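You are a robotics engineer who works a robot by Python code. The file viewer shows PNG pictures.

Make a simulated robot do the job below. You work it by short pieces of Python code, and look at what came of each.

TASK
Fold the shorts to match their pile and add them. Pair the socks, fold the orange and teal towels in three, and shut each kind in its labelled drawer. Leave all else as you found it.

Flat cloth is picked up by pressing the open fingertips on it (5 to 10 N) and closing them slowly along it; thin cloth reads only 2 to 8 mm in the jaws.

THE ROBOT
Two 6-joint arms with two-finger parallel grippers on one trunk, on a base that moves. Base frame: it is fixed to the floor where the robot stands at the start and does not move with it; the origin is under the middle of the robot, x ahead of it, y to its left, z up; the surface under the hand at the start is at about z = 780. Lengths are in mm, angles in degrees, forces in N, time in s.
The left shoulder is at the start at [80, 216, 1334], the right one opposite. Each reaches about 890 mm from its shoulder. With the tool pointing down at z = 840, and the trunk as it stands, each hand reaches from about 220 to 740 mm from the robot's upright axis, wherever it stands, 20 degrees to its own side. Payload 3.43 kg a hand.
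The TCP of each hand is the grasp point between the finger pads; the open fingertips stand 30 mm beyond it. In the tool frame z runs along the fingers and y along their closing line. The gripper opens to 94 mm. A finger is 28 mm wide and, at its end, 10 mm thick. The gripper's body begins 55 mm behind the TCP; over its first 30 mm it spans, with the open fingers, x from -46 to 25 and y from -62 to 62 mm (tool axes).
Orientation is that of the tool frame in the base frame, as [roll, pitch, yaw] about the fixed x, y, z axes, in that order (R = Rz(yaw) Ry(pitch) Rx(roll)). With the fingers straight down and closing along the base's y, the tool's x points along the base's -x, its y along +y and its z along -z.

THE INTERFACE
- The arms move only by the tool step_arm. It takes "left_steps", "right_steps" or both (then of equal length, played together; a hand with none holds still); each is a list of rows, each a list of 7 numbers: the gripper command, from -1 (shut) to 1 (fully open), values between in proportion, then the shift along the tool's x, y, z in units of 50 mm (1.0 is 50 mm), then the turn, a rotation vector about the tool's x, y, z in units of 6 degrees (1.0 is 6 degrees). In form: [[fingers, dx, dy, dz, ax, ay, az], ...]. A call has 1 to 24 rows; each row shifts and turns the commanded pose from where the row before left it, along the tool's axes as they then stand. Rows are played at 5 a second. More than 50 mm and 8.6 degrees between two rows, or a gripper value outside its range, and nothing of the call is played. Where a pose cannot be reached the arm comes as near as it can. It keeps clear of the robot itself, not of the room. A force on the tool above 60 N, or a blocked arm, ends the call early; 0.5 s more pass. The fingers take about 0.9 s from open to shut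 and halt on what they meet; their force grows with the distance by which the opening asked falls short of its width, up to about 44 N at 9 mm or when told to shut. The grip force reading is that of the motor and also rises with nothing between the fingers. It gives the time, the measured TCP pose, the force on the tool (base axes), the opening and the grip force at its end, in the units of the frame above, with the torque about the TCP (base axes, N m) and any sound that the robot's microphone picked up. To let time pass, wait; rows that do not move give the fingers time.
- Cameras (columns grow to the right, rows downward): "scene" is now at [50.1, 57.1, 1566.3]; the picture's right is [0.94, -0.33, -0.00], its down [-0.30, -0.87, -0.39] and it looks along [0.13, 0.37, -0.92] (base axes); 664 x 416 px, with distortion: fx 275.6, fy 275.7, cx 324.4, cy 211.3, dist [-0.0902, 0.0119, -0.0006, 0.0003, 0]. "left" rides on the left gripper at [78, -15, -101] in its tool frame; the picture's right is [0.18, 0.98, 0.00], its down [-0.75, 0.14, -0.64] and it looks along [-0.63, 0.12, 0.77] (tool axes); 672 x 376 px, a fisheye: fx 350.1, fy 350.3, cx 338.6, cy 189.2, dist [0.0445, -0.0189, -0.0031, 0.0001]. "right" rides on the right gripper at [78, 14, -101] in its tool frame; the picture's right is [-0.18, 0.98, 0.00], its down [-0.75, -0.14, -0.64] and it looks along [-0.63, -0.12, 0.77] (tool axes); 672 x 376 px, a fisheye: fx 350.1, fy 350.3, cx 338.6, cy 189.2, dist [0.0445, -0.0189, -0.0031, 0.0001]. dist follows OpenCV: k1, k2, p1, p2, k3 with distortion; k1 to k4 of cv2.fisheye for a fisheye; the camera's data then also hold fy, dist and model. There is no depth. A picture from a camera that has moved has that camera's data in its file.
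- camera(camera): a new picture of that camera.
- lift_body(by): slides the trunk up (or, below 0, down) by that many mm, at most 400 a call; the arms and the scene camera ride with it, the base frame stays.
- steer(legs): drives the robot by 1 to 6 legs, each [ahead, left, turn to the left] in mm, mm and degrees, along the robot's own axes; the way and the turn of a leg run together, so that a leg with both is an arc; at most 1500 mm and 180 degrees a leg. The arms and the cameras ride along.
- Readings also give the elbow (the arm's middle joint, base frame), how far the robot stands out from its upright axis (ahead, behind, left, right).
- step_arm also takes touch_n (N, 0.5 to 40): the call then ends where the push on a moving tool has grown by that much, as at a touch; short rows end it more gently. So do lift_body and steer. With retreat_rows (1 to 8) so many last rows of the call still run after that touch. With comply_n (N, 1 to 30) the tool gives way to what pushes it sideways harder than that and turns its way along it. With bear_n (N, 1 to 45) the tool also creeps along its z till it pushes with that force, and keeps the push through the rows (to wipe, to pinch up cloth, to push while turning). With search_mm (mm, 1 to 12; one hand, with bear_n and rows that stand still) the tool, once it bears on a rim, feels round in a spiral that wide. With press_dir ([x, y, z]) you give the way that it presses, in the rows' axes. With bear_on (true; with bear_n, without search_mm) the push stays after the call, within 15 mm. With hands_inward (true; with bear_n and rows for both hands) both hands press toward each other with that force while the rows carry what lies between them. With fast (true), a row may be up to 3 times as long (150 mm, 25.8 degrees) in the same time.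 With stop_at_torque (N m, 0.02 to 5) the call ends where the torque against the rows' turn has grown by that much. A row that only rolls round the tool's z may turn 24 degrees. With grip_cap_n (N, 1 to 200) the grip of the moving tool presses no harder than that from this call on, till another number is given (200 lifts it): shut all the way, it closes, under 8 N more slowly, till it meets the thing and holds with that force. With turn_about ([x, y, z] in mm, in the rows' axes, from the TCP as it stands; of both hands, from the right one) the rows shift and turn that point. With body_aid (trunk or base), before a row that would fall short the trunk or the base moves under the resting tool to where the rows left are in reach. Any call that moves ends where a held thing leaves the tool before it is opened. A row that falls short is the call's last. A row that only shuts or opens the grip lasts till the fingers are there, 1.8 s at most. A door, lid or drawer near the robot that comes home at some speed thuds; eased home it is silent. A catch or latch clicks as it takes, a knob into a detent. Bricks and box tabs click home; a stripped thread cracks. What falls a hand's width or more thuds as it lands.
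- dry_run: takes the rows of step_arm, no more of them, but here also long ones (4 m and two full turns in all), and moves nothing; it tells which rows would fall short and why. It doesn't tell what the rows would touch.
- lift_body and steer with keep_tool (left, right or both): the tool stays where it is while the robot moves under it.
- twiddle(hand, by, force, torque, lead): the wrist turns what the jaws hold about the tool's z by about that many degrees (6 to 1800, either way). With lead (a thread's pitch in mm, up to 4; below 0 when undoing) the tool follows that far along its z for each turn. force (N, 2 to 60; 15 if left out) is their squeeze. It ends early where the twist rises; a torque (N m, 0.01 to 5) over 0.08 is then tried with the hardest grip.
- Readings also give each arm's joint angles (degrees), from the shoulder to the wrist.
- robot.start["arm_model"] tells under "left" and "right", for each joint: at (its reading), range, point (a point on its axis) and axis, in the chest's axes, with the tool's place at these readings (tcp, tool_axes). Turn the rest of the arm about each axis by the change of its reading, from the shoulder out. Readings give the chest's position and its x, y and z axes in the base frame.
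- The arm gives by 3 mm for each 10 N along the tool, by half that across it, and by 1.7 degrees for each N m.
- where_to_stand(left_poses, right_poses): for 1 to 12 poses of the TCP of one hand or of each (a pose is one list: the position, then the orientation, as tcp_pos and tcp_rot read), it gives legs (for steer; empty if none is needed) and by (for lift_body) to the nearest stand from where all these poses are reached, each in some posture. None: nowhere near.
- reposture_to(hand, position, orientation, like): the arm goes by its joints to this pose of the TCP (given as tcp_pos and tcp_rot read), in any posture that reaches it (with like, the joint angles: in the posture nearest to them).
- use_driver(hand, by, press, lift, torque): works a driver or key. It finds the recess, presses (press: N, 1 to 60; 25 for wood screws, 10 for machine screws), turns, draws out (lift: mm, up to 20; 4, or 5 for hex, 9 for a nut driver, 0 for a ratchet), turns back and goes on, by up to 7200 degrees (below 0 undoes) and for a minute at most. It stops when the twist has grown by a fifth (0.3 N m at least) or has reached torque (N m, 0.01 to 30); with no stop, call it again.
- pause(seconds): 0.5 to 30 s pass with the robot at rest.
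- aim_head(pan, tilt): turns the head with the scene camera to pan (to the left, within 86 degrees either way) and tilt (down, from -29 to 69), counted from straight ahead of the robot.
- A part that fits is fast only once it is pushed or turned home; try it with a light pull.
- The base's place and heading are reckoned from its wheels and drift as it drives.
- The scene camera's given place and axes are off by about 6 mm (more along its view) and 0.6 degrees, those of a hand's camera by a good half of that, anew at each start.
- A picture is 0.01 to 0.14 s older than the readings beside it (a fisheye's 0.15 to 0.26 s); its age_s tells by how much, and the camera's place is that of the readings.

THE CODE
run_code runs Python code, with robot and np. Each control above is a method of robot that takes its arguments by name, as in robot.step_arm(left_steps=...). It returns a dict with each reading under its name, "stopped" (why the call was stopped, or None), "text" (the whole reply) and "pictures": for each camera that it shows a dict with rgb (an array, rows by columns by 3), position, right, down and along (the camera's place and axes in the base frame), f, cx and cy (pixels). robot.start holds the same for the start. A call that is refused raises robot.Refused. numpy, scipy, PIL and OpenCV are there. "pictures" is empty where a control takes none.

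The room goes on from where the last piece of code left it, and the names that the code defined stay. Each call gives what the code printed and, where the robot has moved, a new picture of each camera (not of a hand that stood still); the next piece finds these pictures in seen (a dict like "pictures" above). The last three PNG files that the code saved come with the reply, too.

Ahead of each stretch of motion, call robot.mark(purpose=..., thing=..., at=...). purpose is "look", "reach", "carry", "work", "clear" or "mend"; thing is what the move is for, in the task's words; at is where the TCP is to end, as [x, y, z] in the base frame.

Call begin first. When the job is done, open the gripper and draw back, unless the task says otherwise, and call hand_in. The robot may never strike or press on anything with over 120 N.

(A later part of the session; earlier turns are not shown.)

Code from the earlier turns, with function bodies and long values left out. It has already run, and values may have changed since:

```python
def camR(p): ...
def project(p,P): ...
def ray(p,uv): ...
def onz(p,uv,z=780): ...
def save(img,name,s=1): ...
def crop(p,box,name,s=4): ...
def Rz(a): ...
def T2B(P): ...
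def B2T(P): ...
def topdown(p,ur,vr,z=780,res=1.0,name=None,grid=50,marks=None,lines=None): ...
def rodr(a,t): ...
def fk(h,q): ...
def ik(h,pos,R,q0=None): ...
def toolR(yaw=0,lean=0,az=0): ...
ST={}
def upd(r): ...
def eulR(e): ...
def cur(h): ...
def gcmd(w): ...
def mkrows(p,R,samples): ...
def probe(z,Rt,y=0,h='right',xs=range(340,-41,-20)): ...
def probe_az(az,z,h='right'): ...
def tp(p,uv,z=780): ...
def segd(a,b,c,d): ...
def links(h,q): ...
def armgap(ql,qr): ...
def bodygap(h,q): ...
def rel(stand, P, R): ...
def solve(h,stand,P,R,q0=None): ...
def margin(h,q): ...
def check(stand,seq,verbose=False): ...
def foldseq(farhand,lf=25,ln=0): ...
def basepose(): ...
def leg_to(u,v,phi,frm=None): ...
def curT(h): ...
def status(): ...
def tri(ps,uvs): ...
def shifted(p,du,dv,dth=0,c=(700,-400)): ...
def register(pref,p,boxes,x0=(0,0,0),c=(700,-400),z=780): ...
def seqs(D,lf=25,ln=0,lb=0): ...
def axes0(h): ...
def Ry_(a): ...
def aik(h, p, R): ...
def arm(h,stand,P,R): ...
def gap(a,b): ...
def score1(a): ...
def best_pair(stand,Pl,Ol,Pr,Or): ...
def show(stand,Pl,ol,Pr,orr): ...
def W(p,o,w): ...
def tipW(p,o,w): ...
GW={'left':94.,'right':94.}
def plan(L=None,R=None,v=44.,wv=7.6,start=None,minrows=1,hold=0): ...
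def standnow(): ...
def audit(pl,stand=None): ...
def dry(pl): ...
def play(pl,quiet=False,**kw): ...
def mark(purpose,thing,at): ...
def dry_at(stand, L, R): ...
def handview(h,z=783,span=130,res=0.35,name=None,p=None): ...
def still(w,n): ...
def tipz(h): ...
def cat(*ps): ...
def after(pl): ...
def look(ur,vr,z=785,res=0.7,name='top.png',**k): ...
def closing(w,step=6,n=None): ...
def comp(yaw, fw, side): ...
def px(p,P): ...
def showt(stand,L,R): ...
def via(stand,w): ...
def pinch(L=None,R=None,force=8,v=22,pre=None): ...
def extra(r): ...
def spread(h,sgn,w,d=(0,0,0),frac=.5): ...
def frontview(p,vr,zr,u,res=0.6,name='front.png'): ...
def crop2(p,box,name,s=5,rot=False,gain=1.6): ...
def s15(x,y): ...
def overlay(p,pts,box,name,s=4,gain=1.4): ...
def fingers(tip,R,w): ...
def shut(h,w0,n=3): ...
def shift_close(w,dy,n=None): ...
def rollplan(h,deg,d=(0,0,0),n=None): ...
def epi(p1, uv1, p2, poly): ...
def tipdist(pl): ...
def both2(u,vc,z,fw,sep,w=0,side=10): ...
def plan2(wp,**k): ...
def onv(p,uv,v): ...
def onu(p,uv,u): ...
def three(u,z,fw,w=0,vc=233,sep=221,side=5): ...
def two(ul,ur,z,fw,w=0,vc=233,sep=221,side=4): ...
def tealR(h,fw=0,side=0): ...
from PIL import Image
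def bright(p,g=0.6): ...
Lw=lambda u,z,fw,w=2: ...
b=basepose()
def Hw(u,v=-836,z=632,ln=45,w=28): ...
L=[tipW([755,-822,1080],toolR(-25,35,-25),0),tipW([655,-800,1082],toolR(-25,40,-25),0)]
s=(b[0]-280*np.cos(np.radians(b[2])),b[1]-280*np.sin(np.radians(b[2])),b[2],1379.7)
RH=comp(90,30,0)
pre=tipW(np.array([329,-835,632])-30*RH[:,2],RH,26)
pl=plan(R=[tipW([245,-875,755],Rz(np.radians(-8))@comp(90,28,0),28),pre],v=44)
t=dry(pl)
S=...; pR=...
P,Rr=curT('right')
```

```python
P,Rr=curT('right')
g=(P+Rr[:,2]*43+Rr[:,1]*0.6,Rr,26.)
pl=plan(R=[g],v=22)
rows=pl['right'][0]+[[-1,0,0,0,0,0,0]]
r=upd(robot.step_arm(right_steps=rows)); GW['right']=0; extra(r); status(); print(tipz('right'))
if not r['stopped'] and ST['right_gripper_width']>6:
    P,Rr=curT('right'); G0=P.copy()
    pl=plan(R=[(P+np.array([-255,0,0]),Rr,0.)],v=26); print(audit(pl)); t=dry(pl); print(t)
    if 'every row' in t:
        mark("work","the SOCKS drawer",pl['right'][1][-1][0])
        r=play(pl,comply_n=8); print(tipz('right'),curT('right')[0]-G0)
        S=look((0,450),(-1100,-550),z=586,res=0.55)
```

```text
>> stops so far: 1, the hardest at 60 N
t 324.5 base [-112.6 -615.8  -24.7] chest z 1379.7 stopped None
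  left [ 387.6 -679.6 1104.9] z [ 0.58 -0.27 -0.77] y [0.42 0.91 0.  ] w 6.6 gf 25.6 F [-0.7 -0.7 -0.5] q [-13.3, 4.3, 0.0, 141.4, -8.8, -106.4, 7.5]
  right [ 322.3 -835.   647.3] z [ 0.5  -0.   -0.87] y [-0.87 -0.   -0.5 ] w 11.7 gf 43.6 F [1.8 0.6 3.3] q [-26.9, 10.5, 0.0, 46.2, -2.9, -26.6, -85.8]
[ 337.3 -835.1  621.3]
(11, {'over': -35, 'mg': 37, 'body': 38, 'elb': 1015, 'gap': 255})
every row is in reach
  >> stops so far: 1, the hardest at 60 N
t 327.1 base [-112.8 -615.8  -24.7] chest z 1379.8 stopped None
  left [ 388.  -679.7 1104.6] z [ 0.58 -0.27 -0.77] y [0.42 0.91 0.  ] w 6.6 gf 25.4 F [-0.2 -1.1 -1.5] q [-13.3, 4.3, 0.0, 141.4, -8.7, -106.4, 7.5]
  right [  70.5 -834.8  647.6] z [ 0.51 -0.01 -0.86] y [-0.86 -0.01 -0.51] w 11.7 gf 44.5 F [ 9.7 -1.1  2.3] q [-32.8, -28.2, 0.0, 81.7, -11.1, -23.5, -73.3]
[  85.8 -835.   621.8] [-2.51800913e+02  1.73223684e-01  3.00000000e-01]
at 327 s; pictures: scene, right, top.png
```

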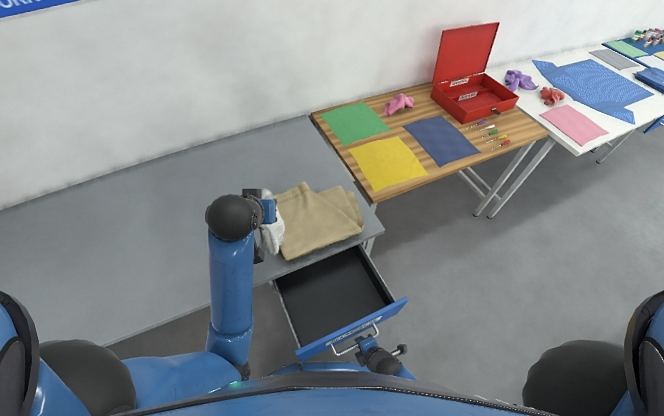

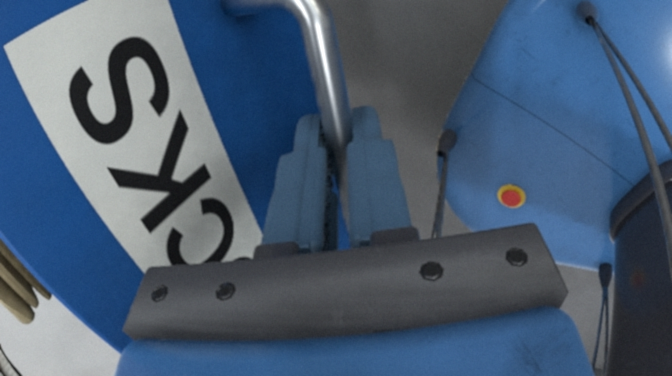

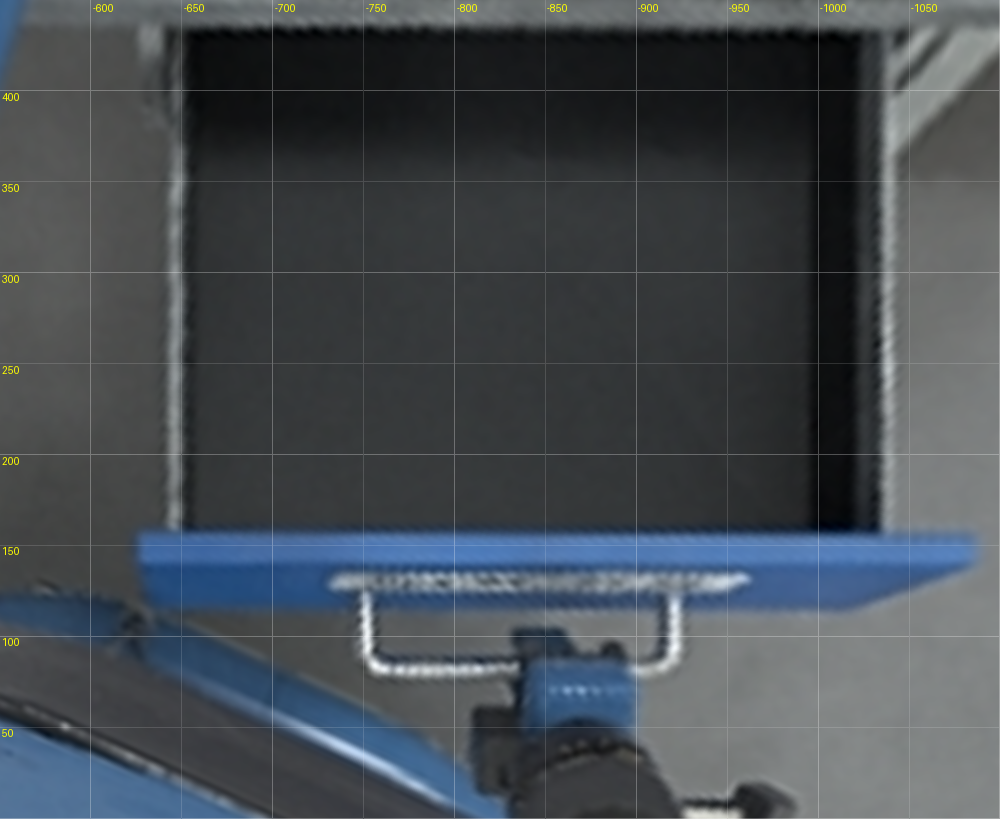

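```python
L=[tipW([335,-735,1070],toolR(-22,39,-32),0),tipW([275,-840,1000],toolR(-10,32,-42),0),tipW([255,-915,900],toolR(3,24,-42),0),tipW([250,-930,815],toolR(10,18,-30),0)]
for w in L: showt(standnow(),w,(curT('right')+(0,)))
pl=plan(L=L,v=30); print(audit(pl)); t=dry(pl); print(t)
L2=[tipW([256,-900,770],toolR(11,15,-20),0),tipW([286,-768,632],toolR(12,9,35),0),tipW([291,-746,608],toolR(12,11,50),0)]
p2=plan(L=L2,v=20,start=after(pl)); print(audit(p2))
```

```text
L q[-27, 1, 0, 143, -13, -106, 22] over -395 mg 3 body 38 elb 1017 | R q[-31, -28, 0, 82, -9, -23, -76] over -119 mg 38 body 45 elb 1042 | gap 309
L q[-42, 4, 0, 126, -13, -101, 51] over -306 mg 14 body 24 elb 1021 | R q[-31, -28, 0, 82, -9, -23, -76] over -119 mg 38 body 45 elb 1042 | gap 242
L q[-47, 12, 0, 100, -12, -90, 72] over -187 mg 24 body 16 elb 1032 | R q[-31, -28, 0, 82, -9, -23, -76] over -119 mg 38 body 45 elb 1042 | gap 185
L q[-48, 17, 0, 79, -12, -82, 83] over -110 mg 32 body 14 elb 1044 | R q[-31, -28, 0, 82, -9, -23, -76] over -119 mg 38 body 45 elb 1042 | gap 156
(16, {'over': -110, 'mg': 3, 'body': 14, 'elb': 1018, 'gap': 155})
every row is in reach
(15, {'over': -17, 'mg': 33, 'body': 14, 'elb': 1035, 'gap': 82})
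at 327 s; pictures: scene
```

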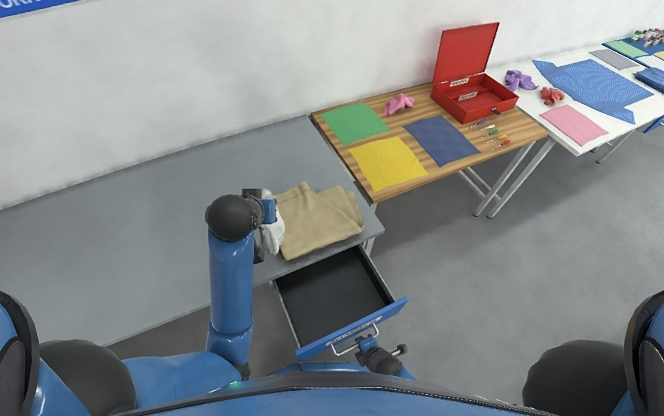

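```python
mark("carry","the socks",L2[-1][0])
r=play(pl); print(tipz('left'))
S=look((100,450),(-1100,-600),z=600,res=0.5)
Image.fromarray(S['rgb'][210:370,260:420]).resize((960,960),Image.LANCZOS).save('scene.png')
```

```text
>> stops so far: 1, the hardest at 60 N
t 331.2 base [-112.6 -615.8  -24.7] chest z 1379.7 stopped None
  left [ 242.  -925.3  843.5] z [ 0.27 -0.15 -0.95] y [-0.14  0.97 -0.2 ] w 6.5 gf 24.6 F [-1.2 -0.4 -2.1] q [-48.3, 16.5, 0.0, 79.4, -12.5, -82.8, 83.0]
  right [  70.  -834.8  647.8] z [ 0.51 -0.01 -0.86] y [-0.86 -0.01 -0.51] w 11.7 gf 44.4 F [ 8.6 -2.   2.9] q [-32.8, -28.3, 0.0, 81.9, -10.9, -23.7, -73.4]
[ 250.1 -929.8  815. ]
at 332 s; pictures: scene, left, top.png, scene.png
```

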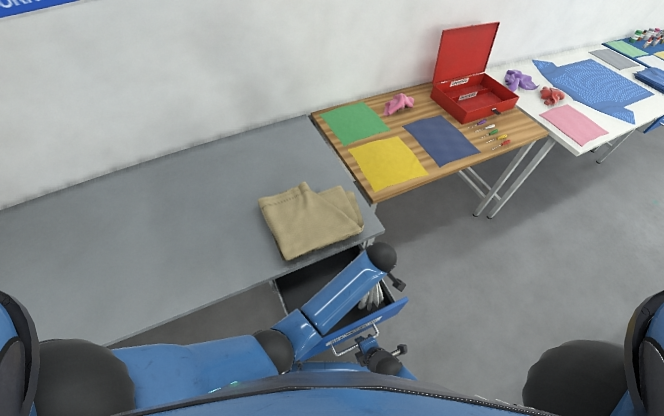

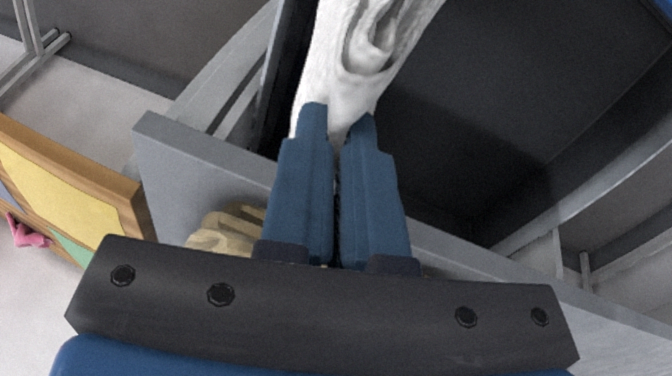

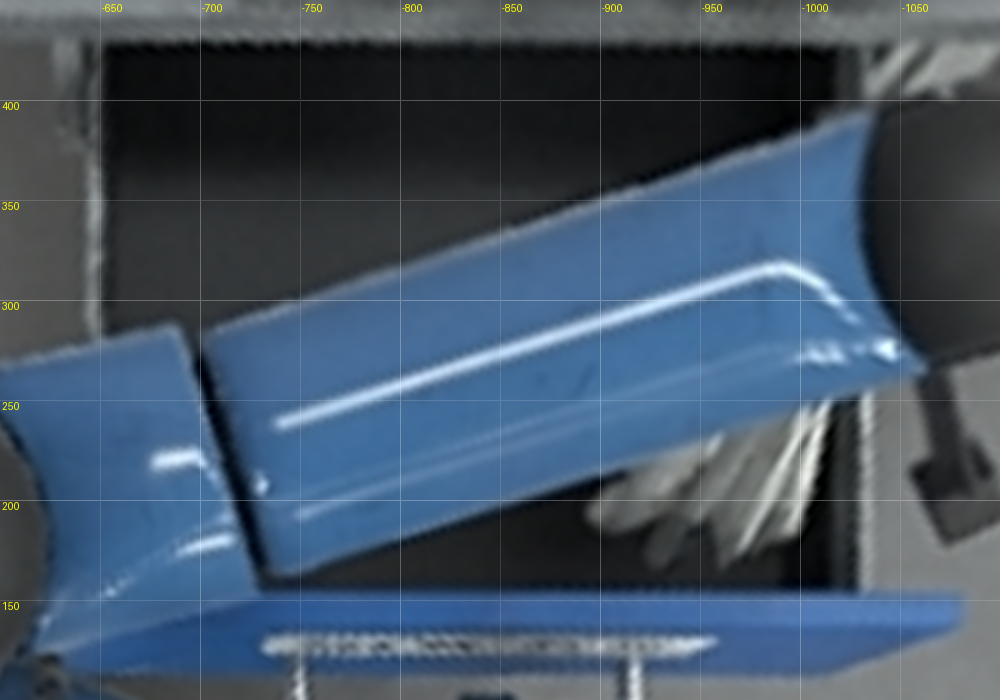

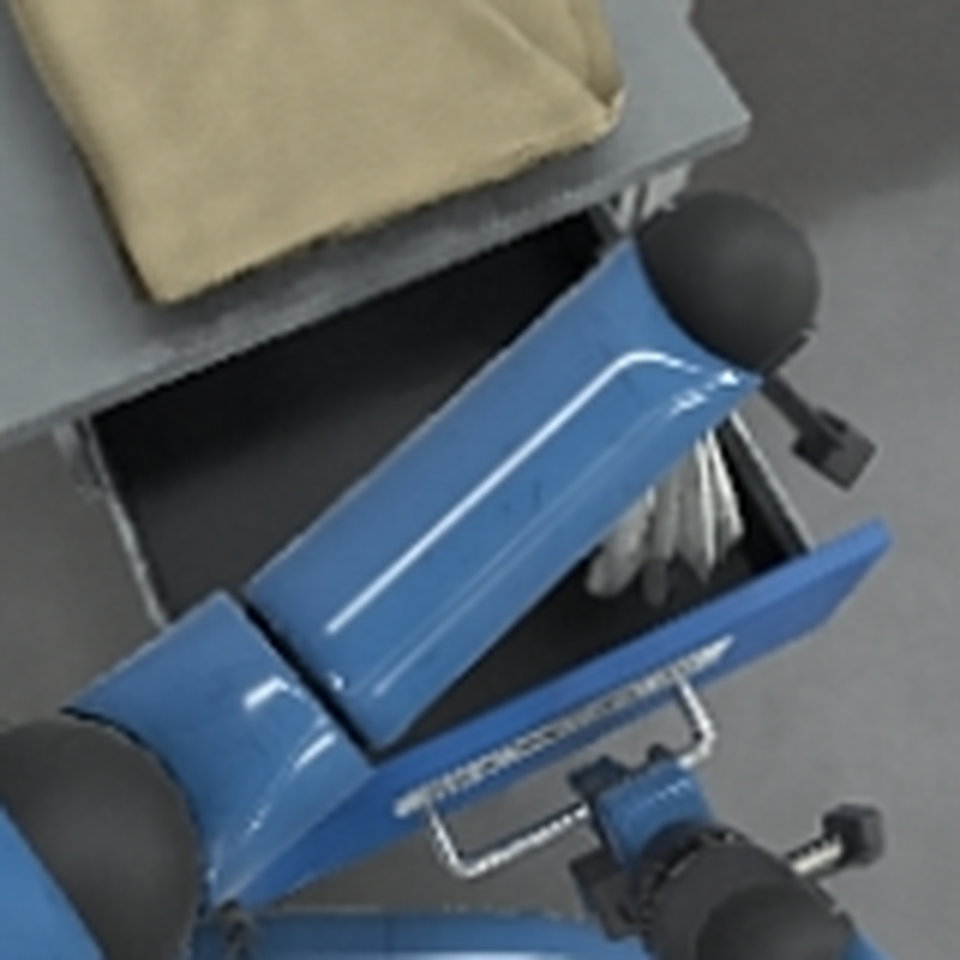

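```python
L2=[tipW([257,-910,789],toolR(11,16,-22),0),tipW([266,-866,754],toolR(11,13,-10),0),tipW([288,-748,632],toolR(12,9,35),0),tipW([292,-724,608],toolR(12,11,50),0)]
p2=plan(L=L2,v=20); print(audit(p2)); t=dry(p2); print(t)
if 'every row' in t:
    mark("carry","the socks",L2[-1][0])
    r=play(p2); print(tipz('left'))
    S=look((100,450),(-1100,-600),z=592,res=0.5)
    Image.fromarray(S['rgb'][210:370,260:420]).resize((960,960),Image.LANCZOS).save('scene.png')
```

```text
(16, {'over': -27, 'mg': 33, 'body': 15, 'elb': 1029, 'gap': 87})
every row is in reach
  >> stops so far: 1, the hardest at 60 N
t 335.5 base [-112.6 -615.8  -24.7] chest z 1379.7 stopped None
  left [ 285.7 -728.3  637. ] z [ 0.12  0.14 -0.98] y [-0.22  0.97  0.11] w 6.4 gf 25.3 F [-0.6  1.  -0.8] q [-30.6, 12.1, 0.0, 47.1, -11.5, -62.4, 73.1]
  right [  69.7 -834.8  647.9] z [ 0.51 -0.01 -0.86] y [-0.86 -0.01 -0.51] w 11.7 gf 44.4 F [10.6 -8.6  3. ] q [-32.8, -28.3, 0.0, 81.9, -10.8, -23.7, -73.5]
[ 289.3 -724.1  607.5]
at 336 s; pictures: scene, left, top.png, scene.png
```

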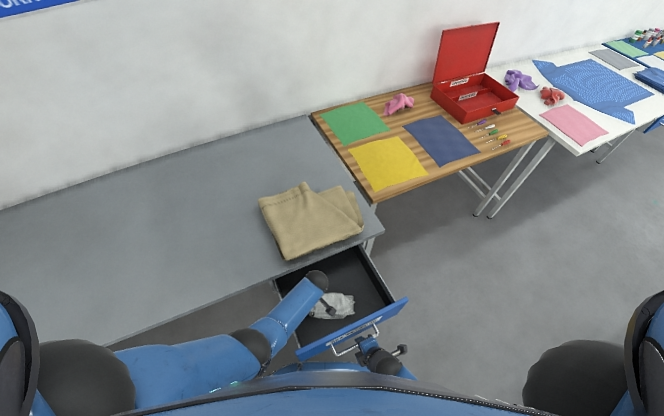

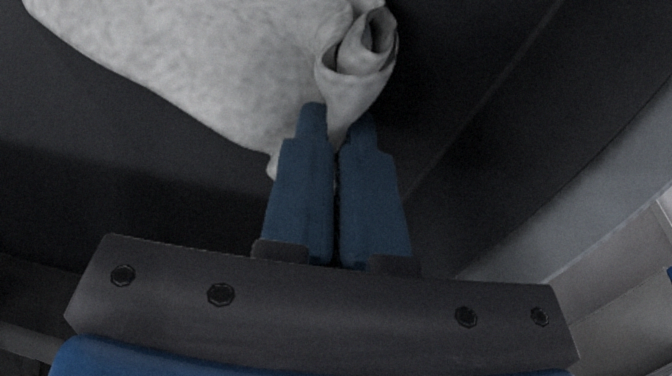

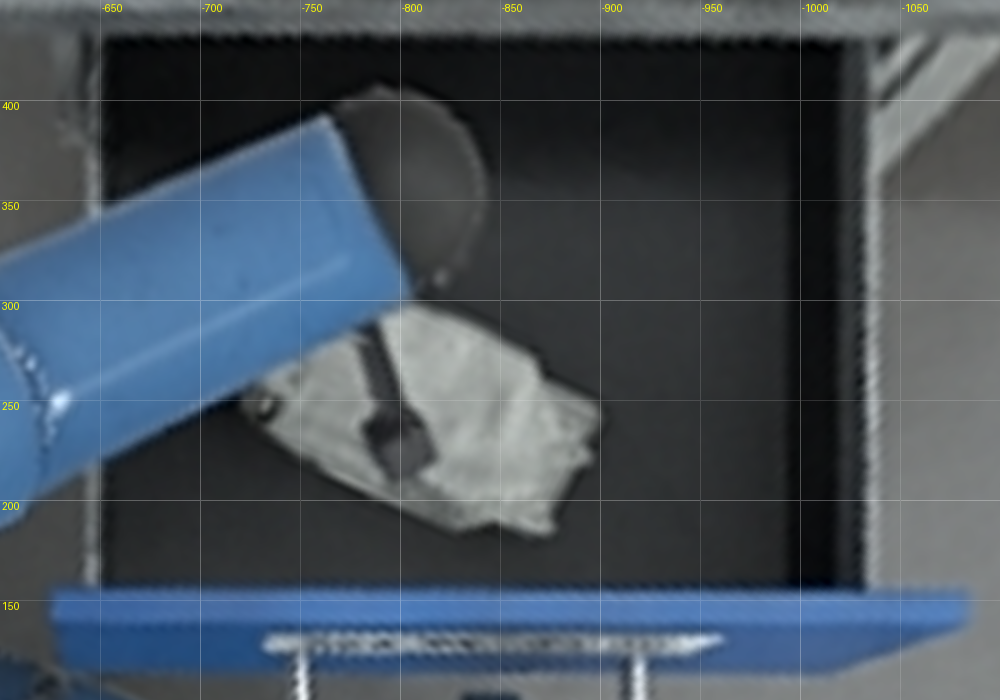

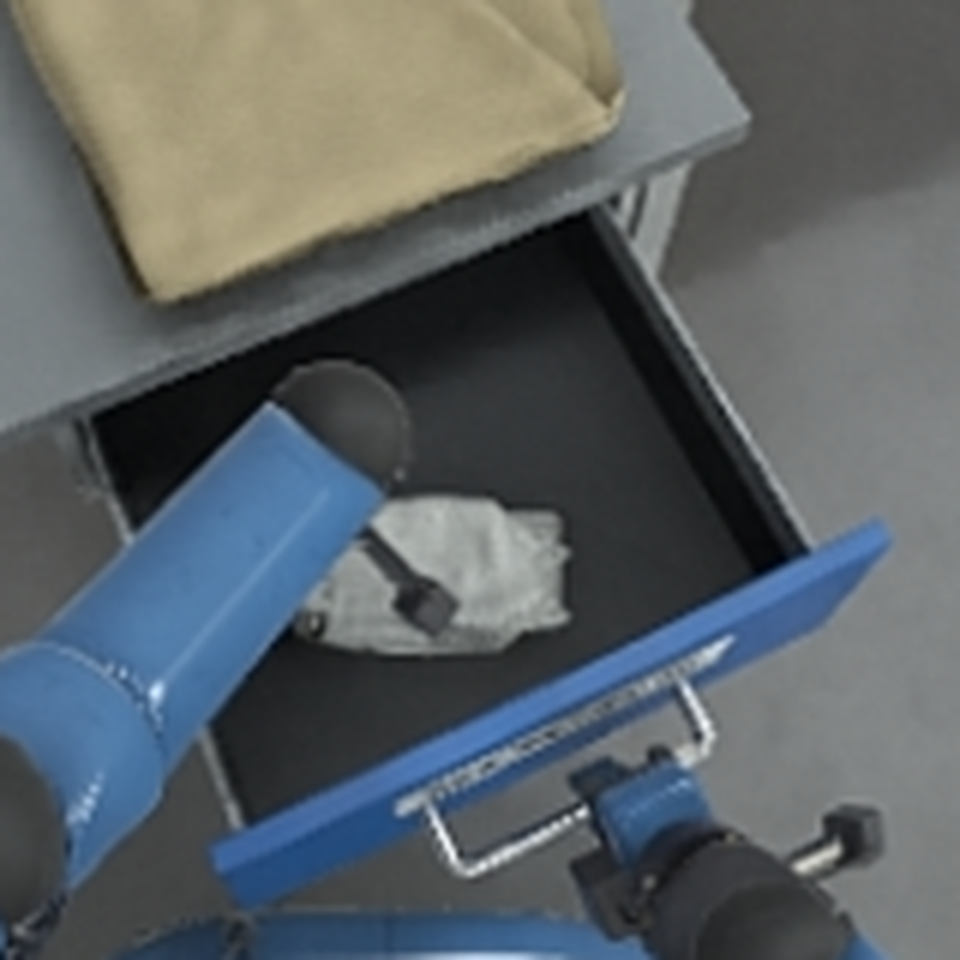

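```python
Rf=toolR(12,11,50)
p1=plan(L=[tipW([291,-724,608],Rf,28)],minrows=2,hold=2)
p2=plan(L=[tipW([294,-704,609],toolR(12,14,65),28)],v=9,start=after(p1))
p3=plan(L=[tipW([292,-700,650],toolR(11,13,55),30),tipW([280,-690,750],toolR(6,12,15),40),tipW([265,-610,850],toolR(-10,18,-20),60),tipW([270,-545,880],toolR(-22,22,-25),70)],v=40,start=after(p2))
pl=cat(p1,p2,p3); print(audit(pl)); t=dry(pl); print(t)
mu=[];mv=[];mc=[]
for P,R,w in pl['left'][1]:
    pts=np.array([P+R@np.array([x,y,z]) for x in(-55,25) for y in(-62,62) for z in np.arange(-55,-160,-5)]+[P+R@np.array([x,y,z]) for x in(-14,14) for y in(-w/2-14,w/2+14) for z in np.arange(30,-55,-5)])
    k=(pts[:,2]>745)&(pts[:,2]<790); mu.append(int(pts[k,0].max()) if k.any() else 0)
    k=(pts[:,2]<692); mv.append(int(pts[k,1].max()) if k.any() else -999)
    mc.append((P+R@np.array([78,-15,-101])).round().astype(int).tolist())
print(mu,mv,mc)
if 'every row' in t and max(mu)<345 and max(mv)<-660:
    mark("clear","the socks",pl['left'][1][-1][0])
    r=play(pl); print(tipz('left'))
    S=look((100,450),(-1100,-600),z=592,res=0.5)
    Image.fromarray(S['rgb'][210:370,260:420]).resize((960,960),Image.LANCZOS).save('scene.png')
```

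```text
(19, {'over': -25, 'mg': 9, 'body': 27, 'elb': 1015, 'gap': 90})
every row is in reach
[339, 340, 340, 340, 340, 341, 343, 345, 346, 345, 343, 297, 298, 290, 0, 0, 0, 0, 0] [-703, -697, -694, -694, -694, -690, -683, -677, -674, -671, -667, -999, -999, -999, -999, -999, -999, -999, -999] [[202, -773, 723], [202, -773, 723], [203, -773, 723], [203, -773, 723], [203, -773, 723], [204, -771, 723], [205, -767, 723], [207, -764, 722], [208, -762, 722], [205, -757, 743], [199, -747, 781], [190, -735, 820], [181, -722, 856], [170, -699, 888], [160, -663, 917], [153, -622, 941], [150, -580, 958], [151, -534, 969], [153, -511, 973]]
at 336 s; pictures: scene
```

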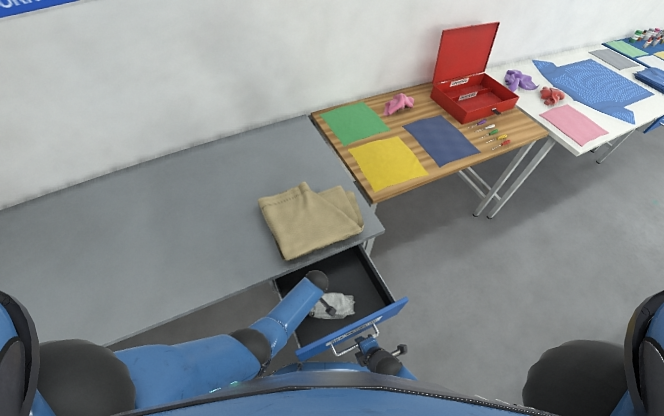

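```python
p2=plan(L=[tipW([291,-704,609],toolR(12,15,58),28)],v=9,start=after(p1))
p3=plan(L=[tipW([287,-700,650],toolR(11,13,52),30),tipW([278,-690,750],toolR(6,12,15),40),tipW([265,-610,850],toolR(-10,18,-20),60),tipW([270,-545,880],toolR(-22,22,-25),70)],v=40,start=after(p2))
pl=cat(p1,p2,p3); print(audit(pl)); t=dry(pl); print(t)
mu=[];mv=[]
for P,R,w in pl['left'][1]:
    pts=np.array([P+R@np.array([x,y,z]) for x in(-55,25) for y in(-62,62) for z in np.arange(-55,-160,-5)]+[P+R@np.array([x,y,z]) for x in(-14,14) for y in(-w/2-14,w/2+14) for z in np.arange(30,-55,-5)])
    k=(pts[:,2]>745)&(pts[:,2]<790); mu.append(int(pts[k,0].max()) if k.any() else 0)
    k=(pts[:,2]<692); mv.append(int(pts[k,1].max()) if k.any() else -999)
print(mu,mv)
if 'every row' in t and max(mu)<345 and max(mv)<-660:
    mark("clear","the socks",pl['left'][1][-1][0])
    r=play(pl); print(tipz('left'))
    S=look((100,450),(-1100,-600),z=592,res=0.5)
    Image.fromarray(S['rgb'][210:370,260:420]).resize((960,960),Image.LANCZOS).save('scene.png')
```

```text
(18, {'over': -27, 'mg': 9, 'body': 27, 'elb': 1015, 'gap': 90})
every row is in reach
[339, 340, 340, 340, 340, 339, 338, 337, 338, 337, 293, 296, 289, 0, 0, 0, 0, 0] [-703, -697, -694, -694, -694, -688, -678, -674, -671, -667, -999, -999, -999, -999, -999, -999, -999, -999]
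  >> stops so far: 1, the hardest at 60 N
t 340.1 base [-112.6 -615.8  -24.7] chest z 1379.7 stopped None
  left [ 259.4 -541.9  908.8] z [ 0.34 -0.16 -0.93] y [ 0.38  0.93 -0.02] w 70.5 gf 0.0 F [-1.5 -2.5 -1.2] q [2.8, -33.9, 0.0, 137.9, 0.9, -81.9, 0.1]
  right [  69.6 -834.8  648. ] z [ 0.51 -0.   -0.86] y [-0.86 -0.   -0.51] w 11.7 gf 44.2 F [ 8.9 -5.7  4.3] q [-32.7, -28.4, 0.0, 81.9, -10.6, -23.6, -73.7]
[ 269.6 -546.6  881. ]
at 340 s; pictures: scene, left, top.png, scene.png
```

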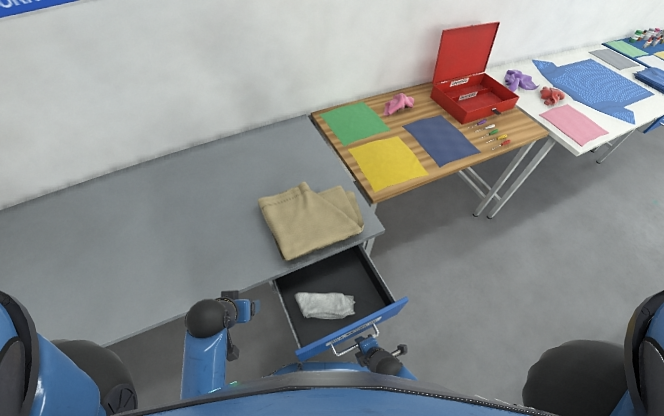

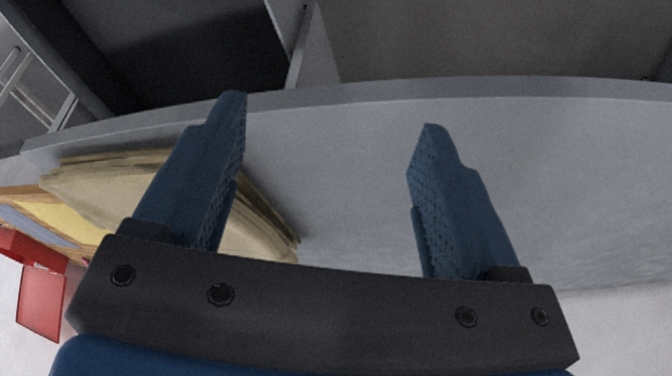

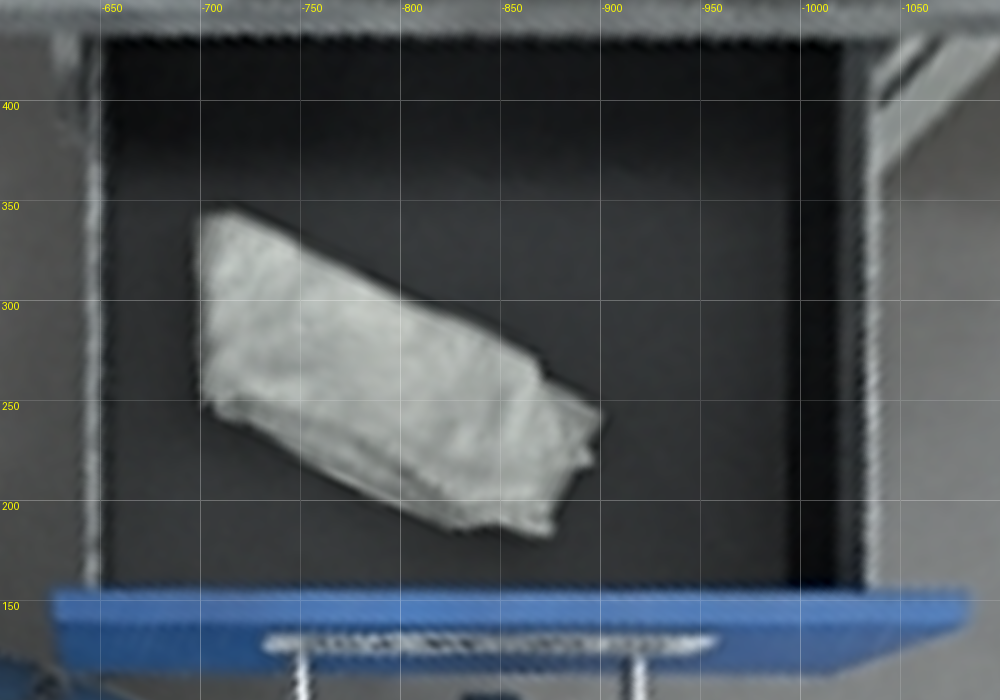

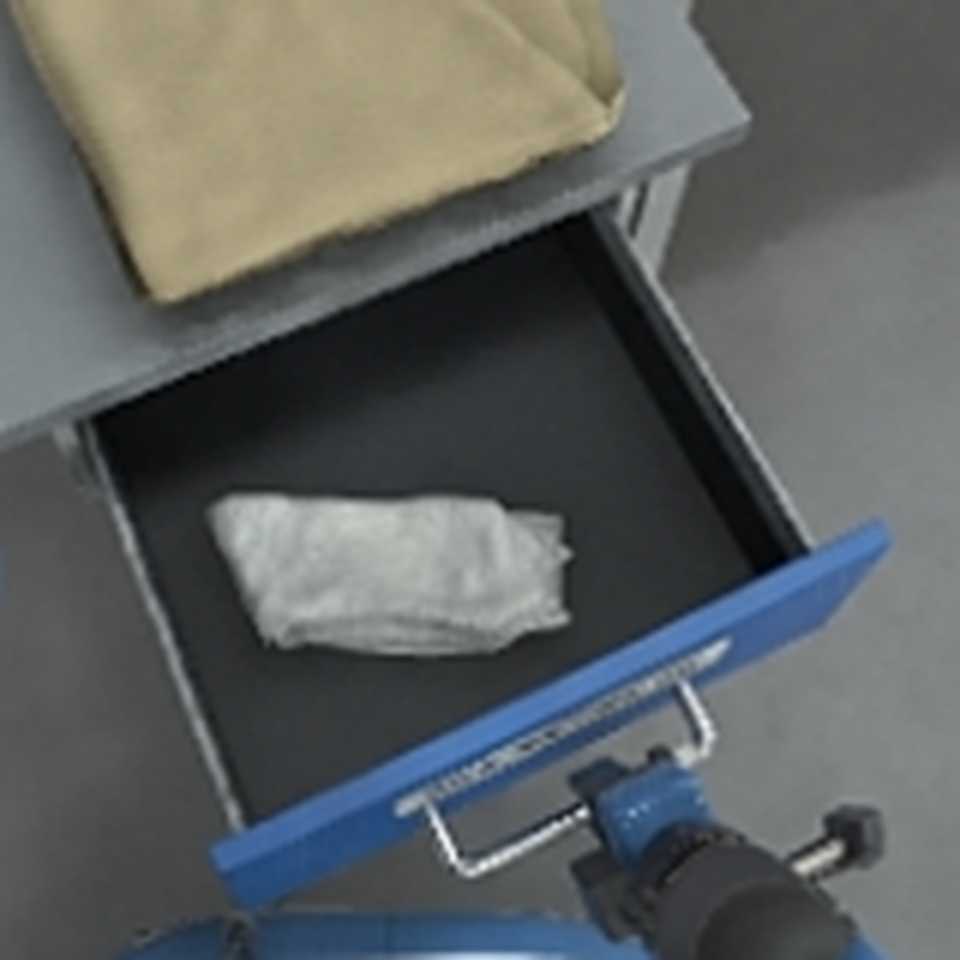

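```python
P,Rr=curT('right'); mark("work","the SOCKS drawer",G0)
pl=plan(R=[(P+np.array([G0[0]-P[0]-8,0,0]),Rr,0.)],v=24); print(audit(pl))
r=play(pl,comply_n=8); P,Rr=curT('right'); print('left to go',G0-P)
if not r['stopped']:
    d=G0[0]-P[0]+0.5; n=int(np.ceil(d/2.0))
    step=Rr.T@np.array([d/n,0,0])/50
    r=upd(robot.step_arm(right_steps=[[-1,*map(float,step),0,0,0]]*n,touch_n=10)); extra(r); status(); print('left to go',G0-curT('right')[0])
S=look((200,500),(-1100,-550),z=632,res=0.55)
```

```text
(12, {'over': -32, 'mg': 39, 'body': 38, 'elb': 1015, 'gap': 226})
  >> stops so far: 1, the hardest at 60 N
t 342.9 base [-112.6 -615.8  -24.7] chest z 1379.6 stopped None
  left [ 257.8 -541.4  909.2] z [ 0.34 -0.15 -0.93] y [ 0.38  0.93 -0.01] w 70.5 gf 0.1 F [-1.4 -1.3 -0.6] q [2.7, -33.9, 0.0, 137.9, 0.8, -82.0, 0.2]
  right [ 305.1 -835.   647.8] z [ 0.5  -0.   -0.86] y [-0.86 -0.01 -0.5 ] w 11.7 gf 43.7 F [-9.4  2.2  7.6] q [-26.9, 7.0, 0.0, 51.0, -2.3, -27.7, -86.5]
left to go [ 1.72153952e+01  1.29383400e-02 -5.00000000e-01]
  >> heard: thud
  >> stops so far: 1, the hardest at 60 N
t 345.1 base [-112.8 -615.8  -24.7] chest z 1379.7 stopped None
  left [ 257.5 -541.5  909.4] z [ 0.34 -0.15 -0.93] y [ 0.38  0.93 -0.01] w 70.5 gf 0.1 F [-1.4 -1.4 -0.6] q [2.7, -33.9, 0.0, 137.8, 0.8, -81.9, 0.2]
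  right [ 322.1 -835.   647.7] z [ 0.5  -0.   -0.86] y [-0.86 -0.01 -0.5 ] w 11.7 gf 43.7 F [-9.5  1.4  5.9] q [-26.8, 10.7, 0.0, 45.8, -2.3, -26.4, -86.6]
left to go [ 0.22304425  0.01585127 -0.4       ]
at 345 s; pictures: scene, right, top.png
```

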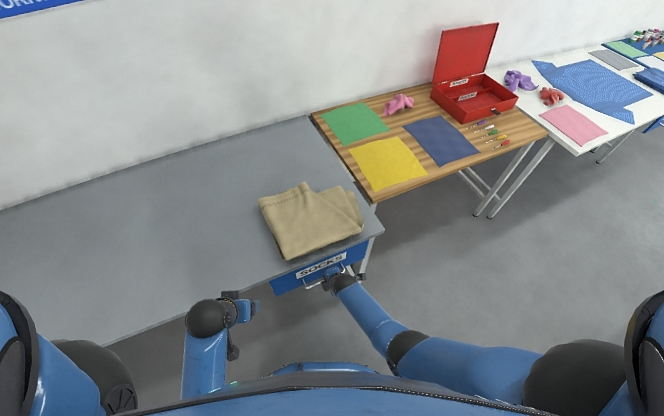

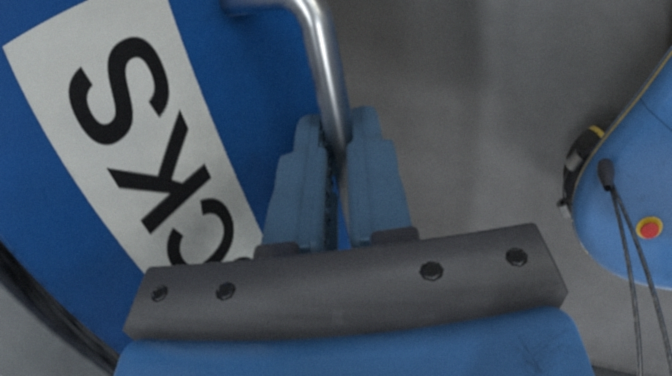

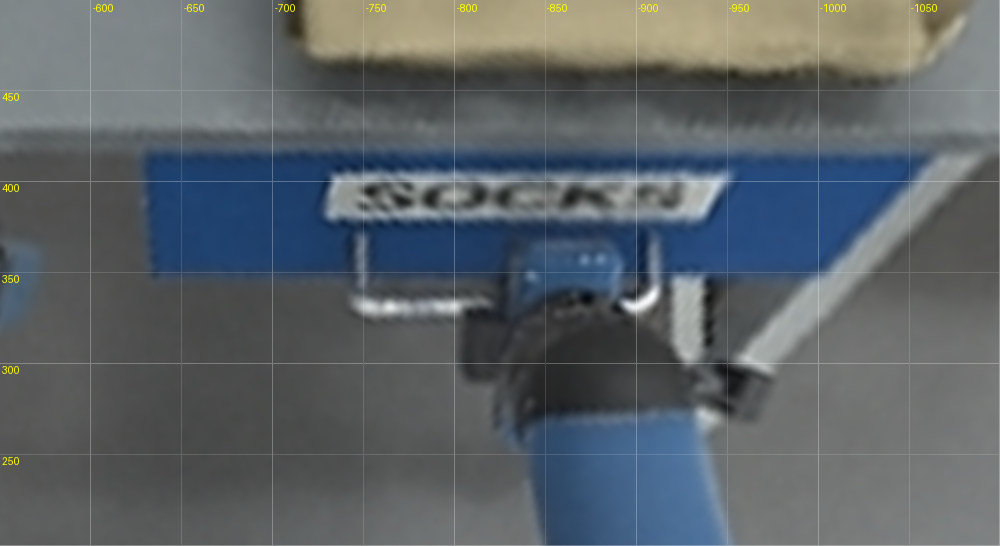

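```python
P,Rr=curT('right')
p1=plan(R=[(P+np.array([-2,0,0]),Rr,25.)],minrows=2,hold=2)
p2=plan(R=[(P+np.array([-2,0,0])-Rr[:,2]*45,Rr,25.),tipW([245,-850,745],comp(90,28,0),55),tipW([200,-865,800],comp(90,26,0),70)],v=36,start=after(p1))
pl=cat(p1,p2); print(audit(pl)); t=dry(pl); print(t)
if 'every row' in t:
    mark("clear","the SOCKS drawer",pl['right'][1][-1][0])
    r=play(pl)
    S=look((200,500),(-1100,-550),z=632,res=0.55)
    topdown(S,(330,780),(-1120,-620),z=825,res=0.5,name='top2.png')
    Image.fromarray(S['rgb']).resize((1328,832),Image.LANCZOS).save('scene.png')
```

```text
(12, {'over': -28, 'mg': 32, 'body': 38, 'elb': 1015, 'gap': 217})
every row is in reach
  >> stops so far: 1, the hardest at 60 N
t 348.1 base [-112.7 -615.7  -24.7] chest z 1379.7 stopped None
  left [ 258.6 -541.8  908.9] z [ 0.34 -0.15 -0.93] y [ 0.38  0.93 -0.01] w 70.5 gf 0.1 F [-1.6 -0.3 -0.4] q [2.7, -33.9, 0.0, 137.8, 0.8, -81.9, 0.2]
  right [ 190.4 -864.8  825.4] z [ 0.45  0.   -0.89] y [-0.89  0.01 -0.45] w 69.5 gf 0.0 F [ 0.3 -0.3 -0.1] q [-20.2, -20.6, 0.0, 113.8, 2.3, -66.4, -94.7]
at 348 s; pictures: scene, right, top.png, top2.png, scene.png
```

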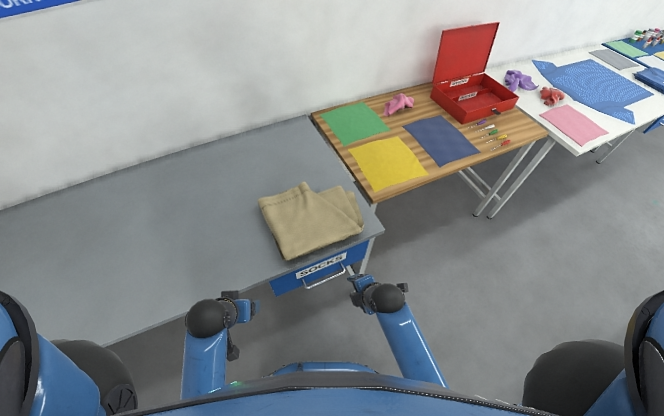

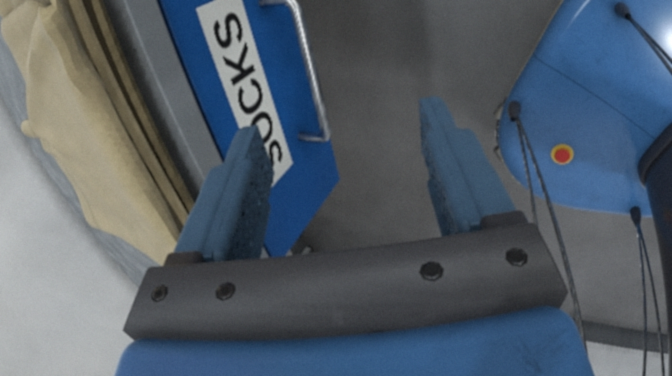

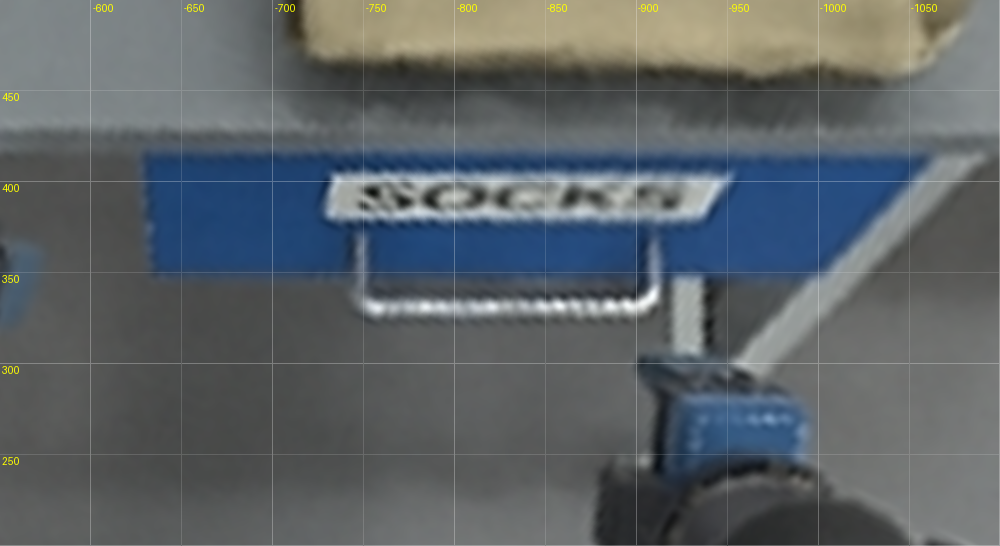

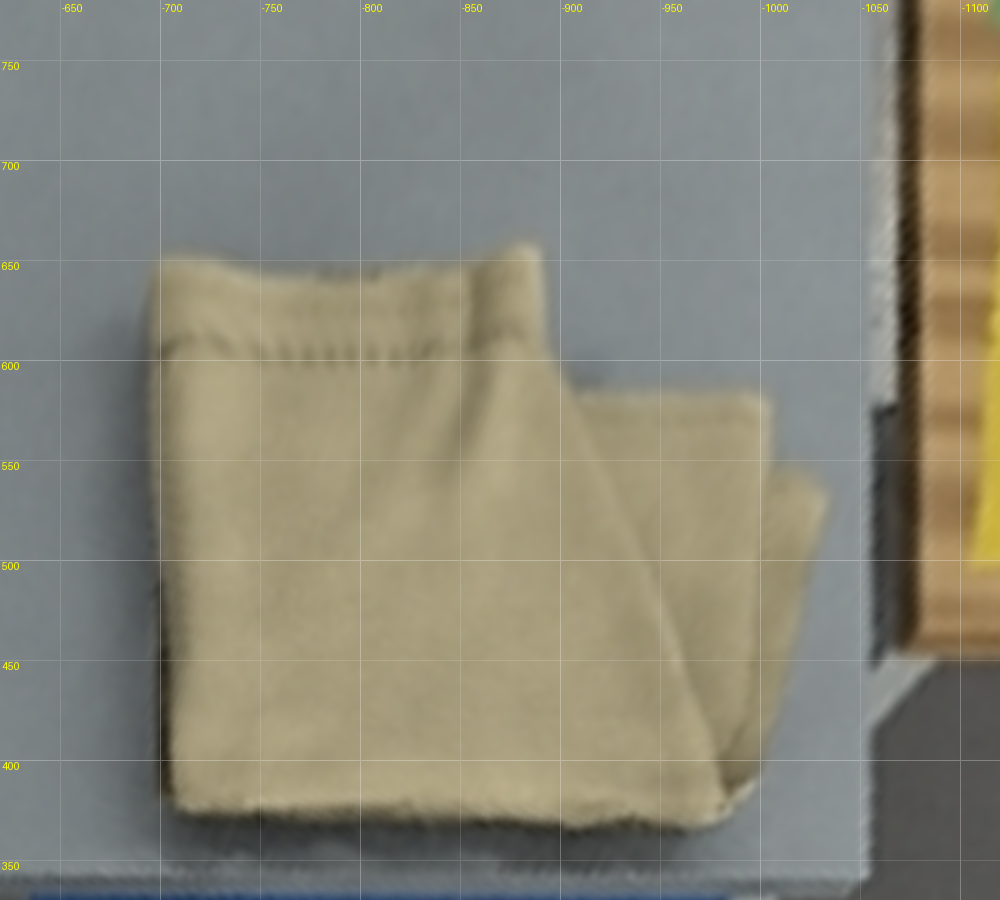

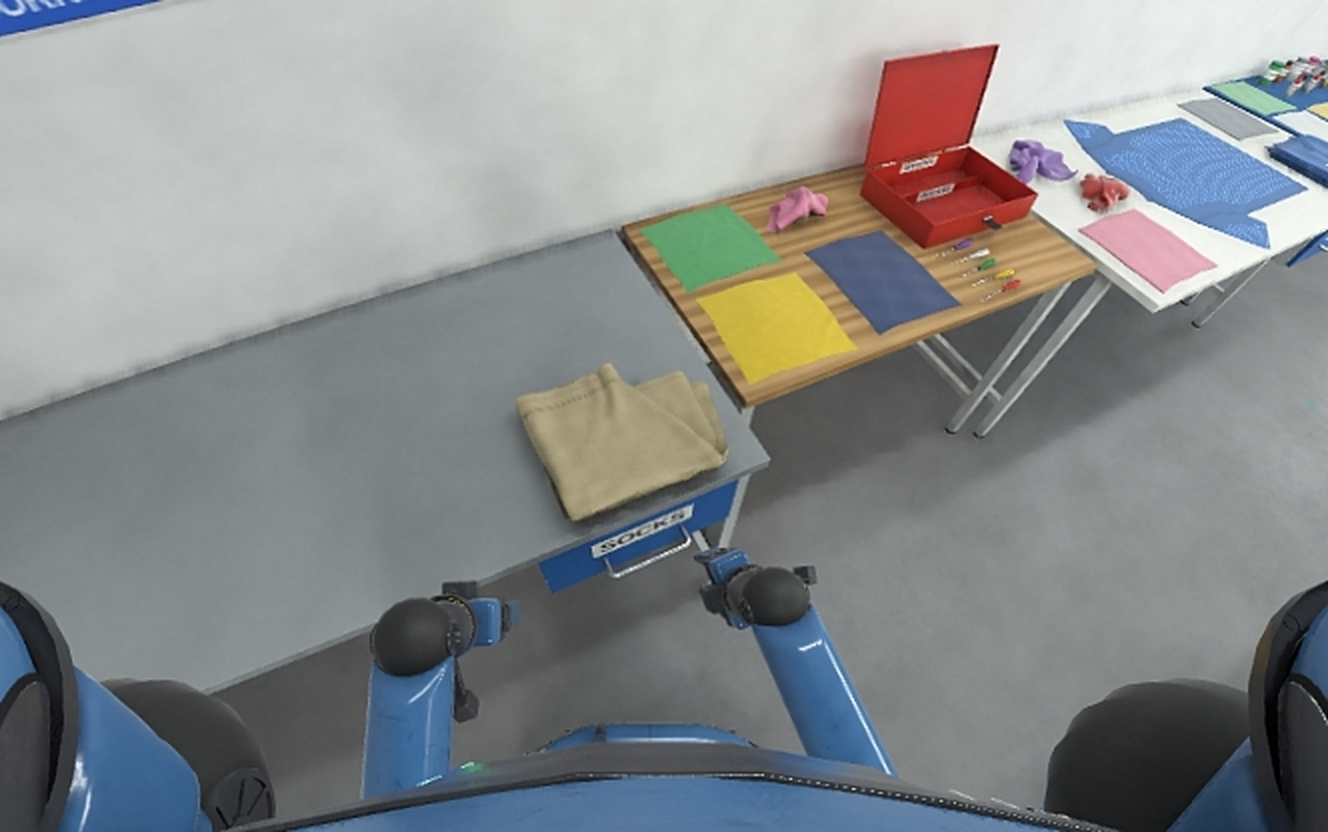

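Request:
hand_in()

```text
Handed in.
```

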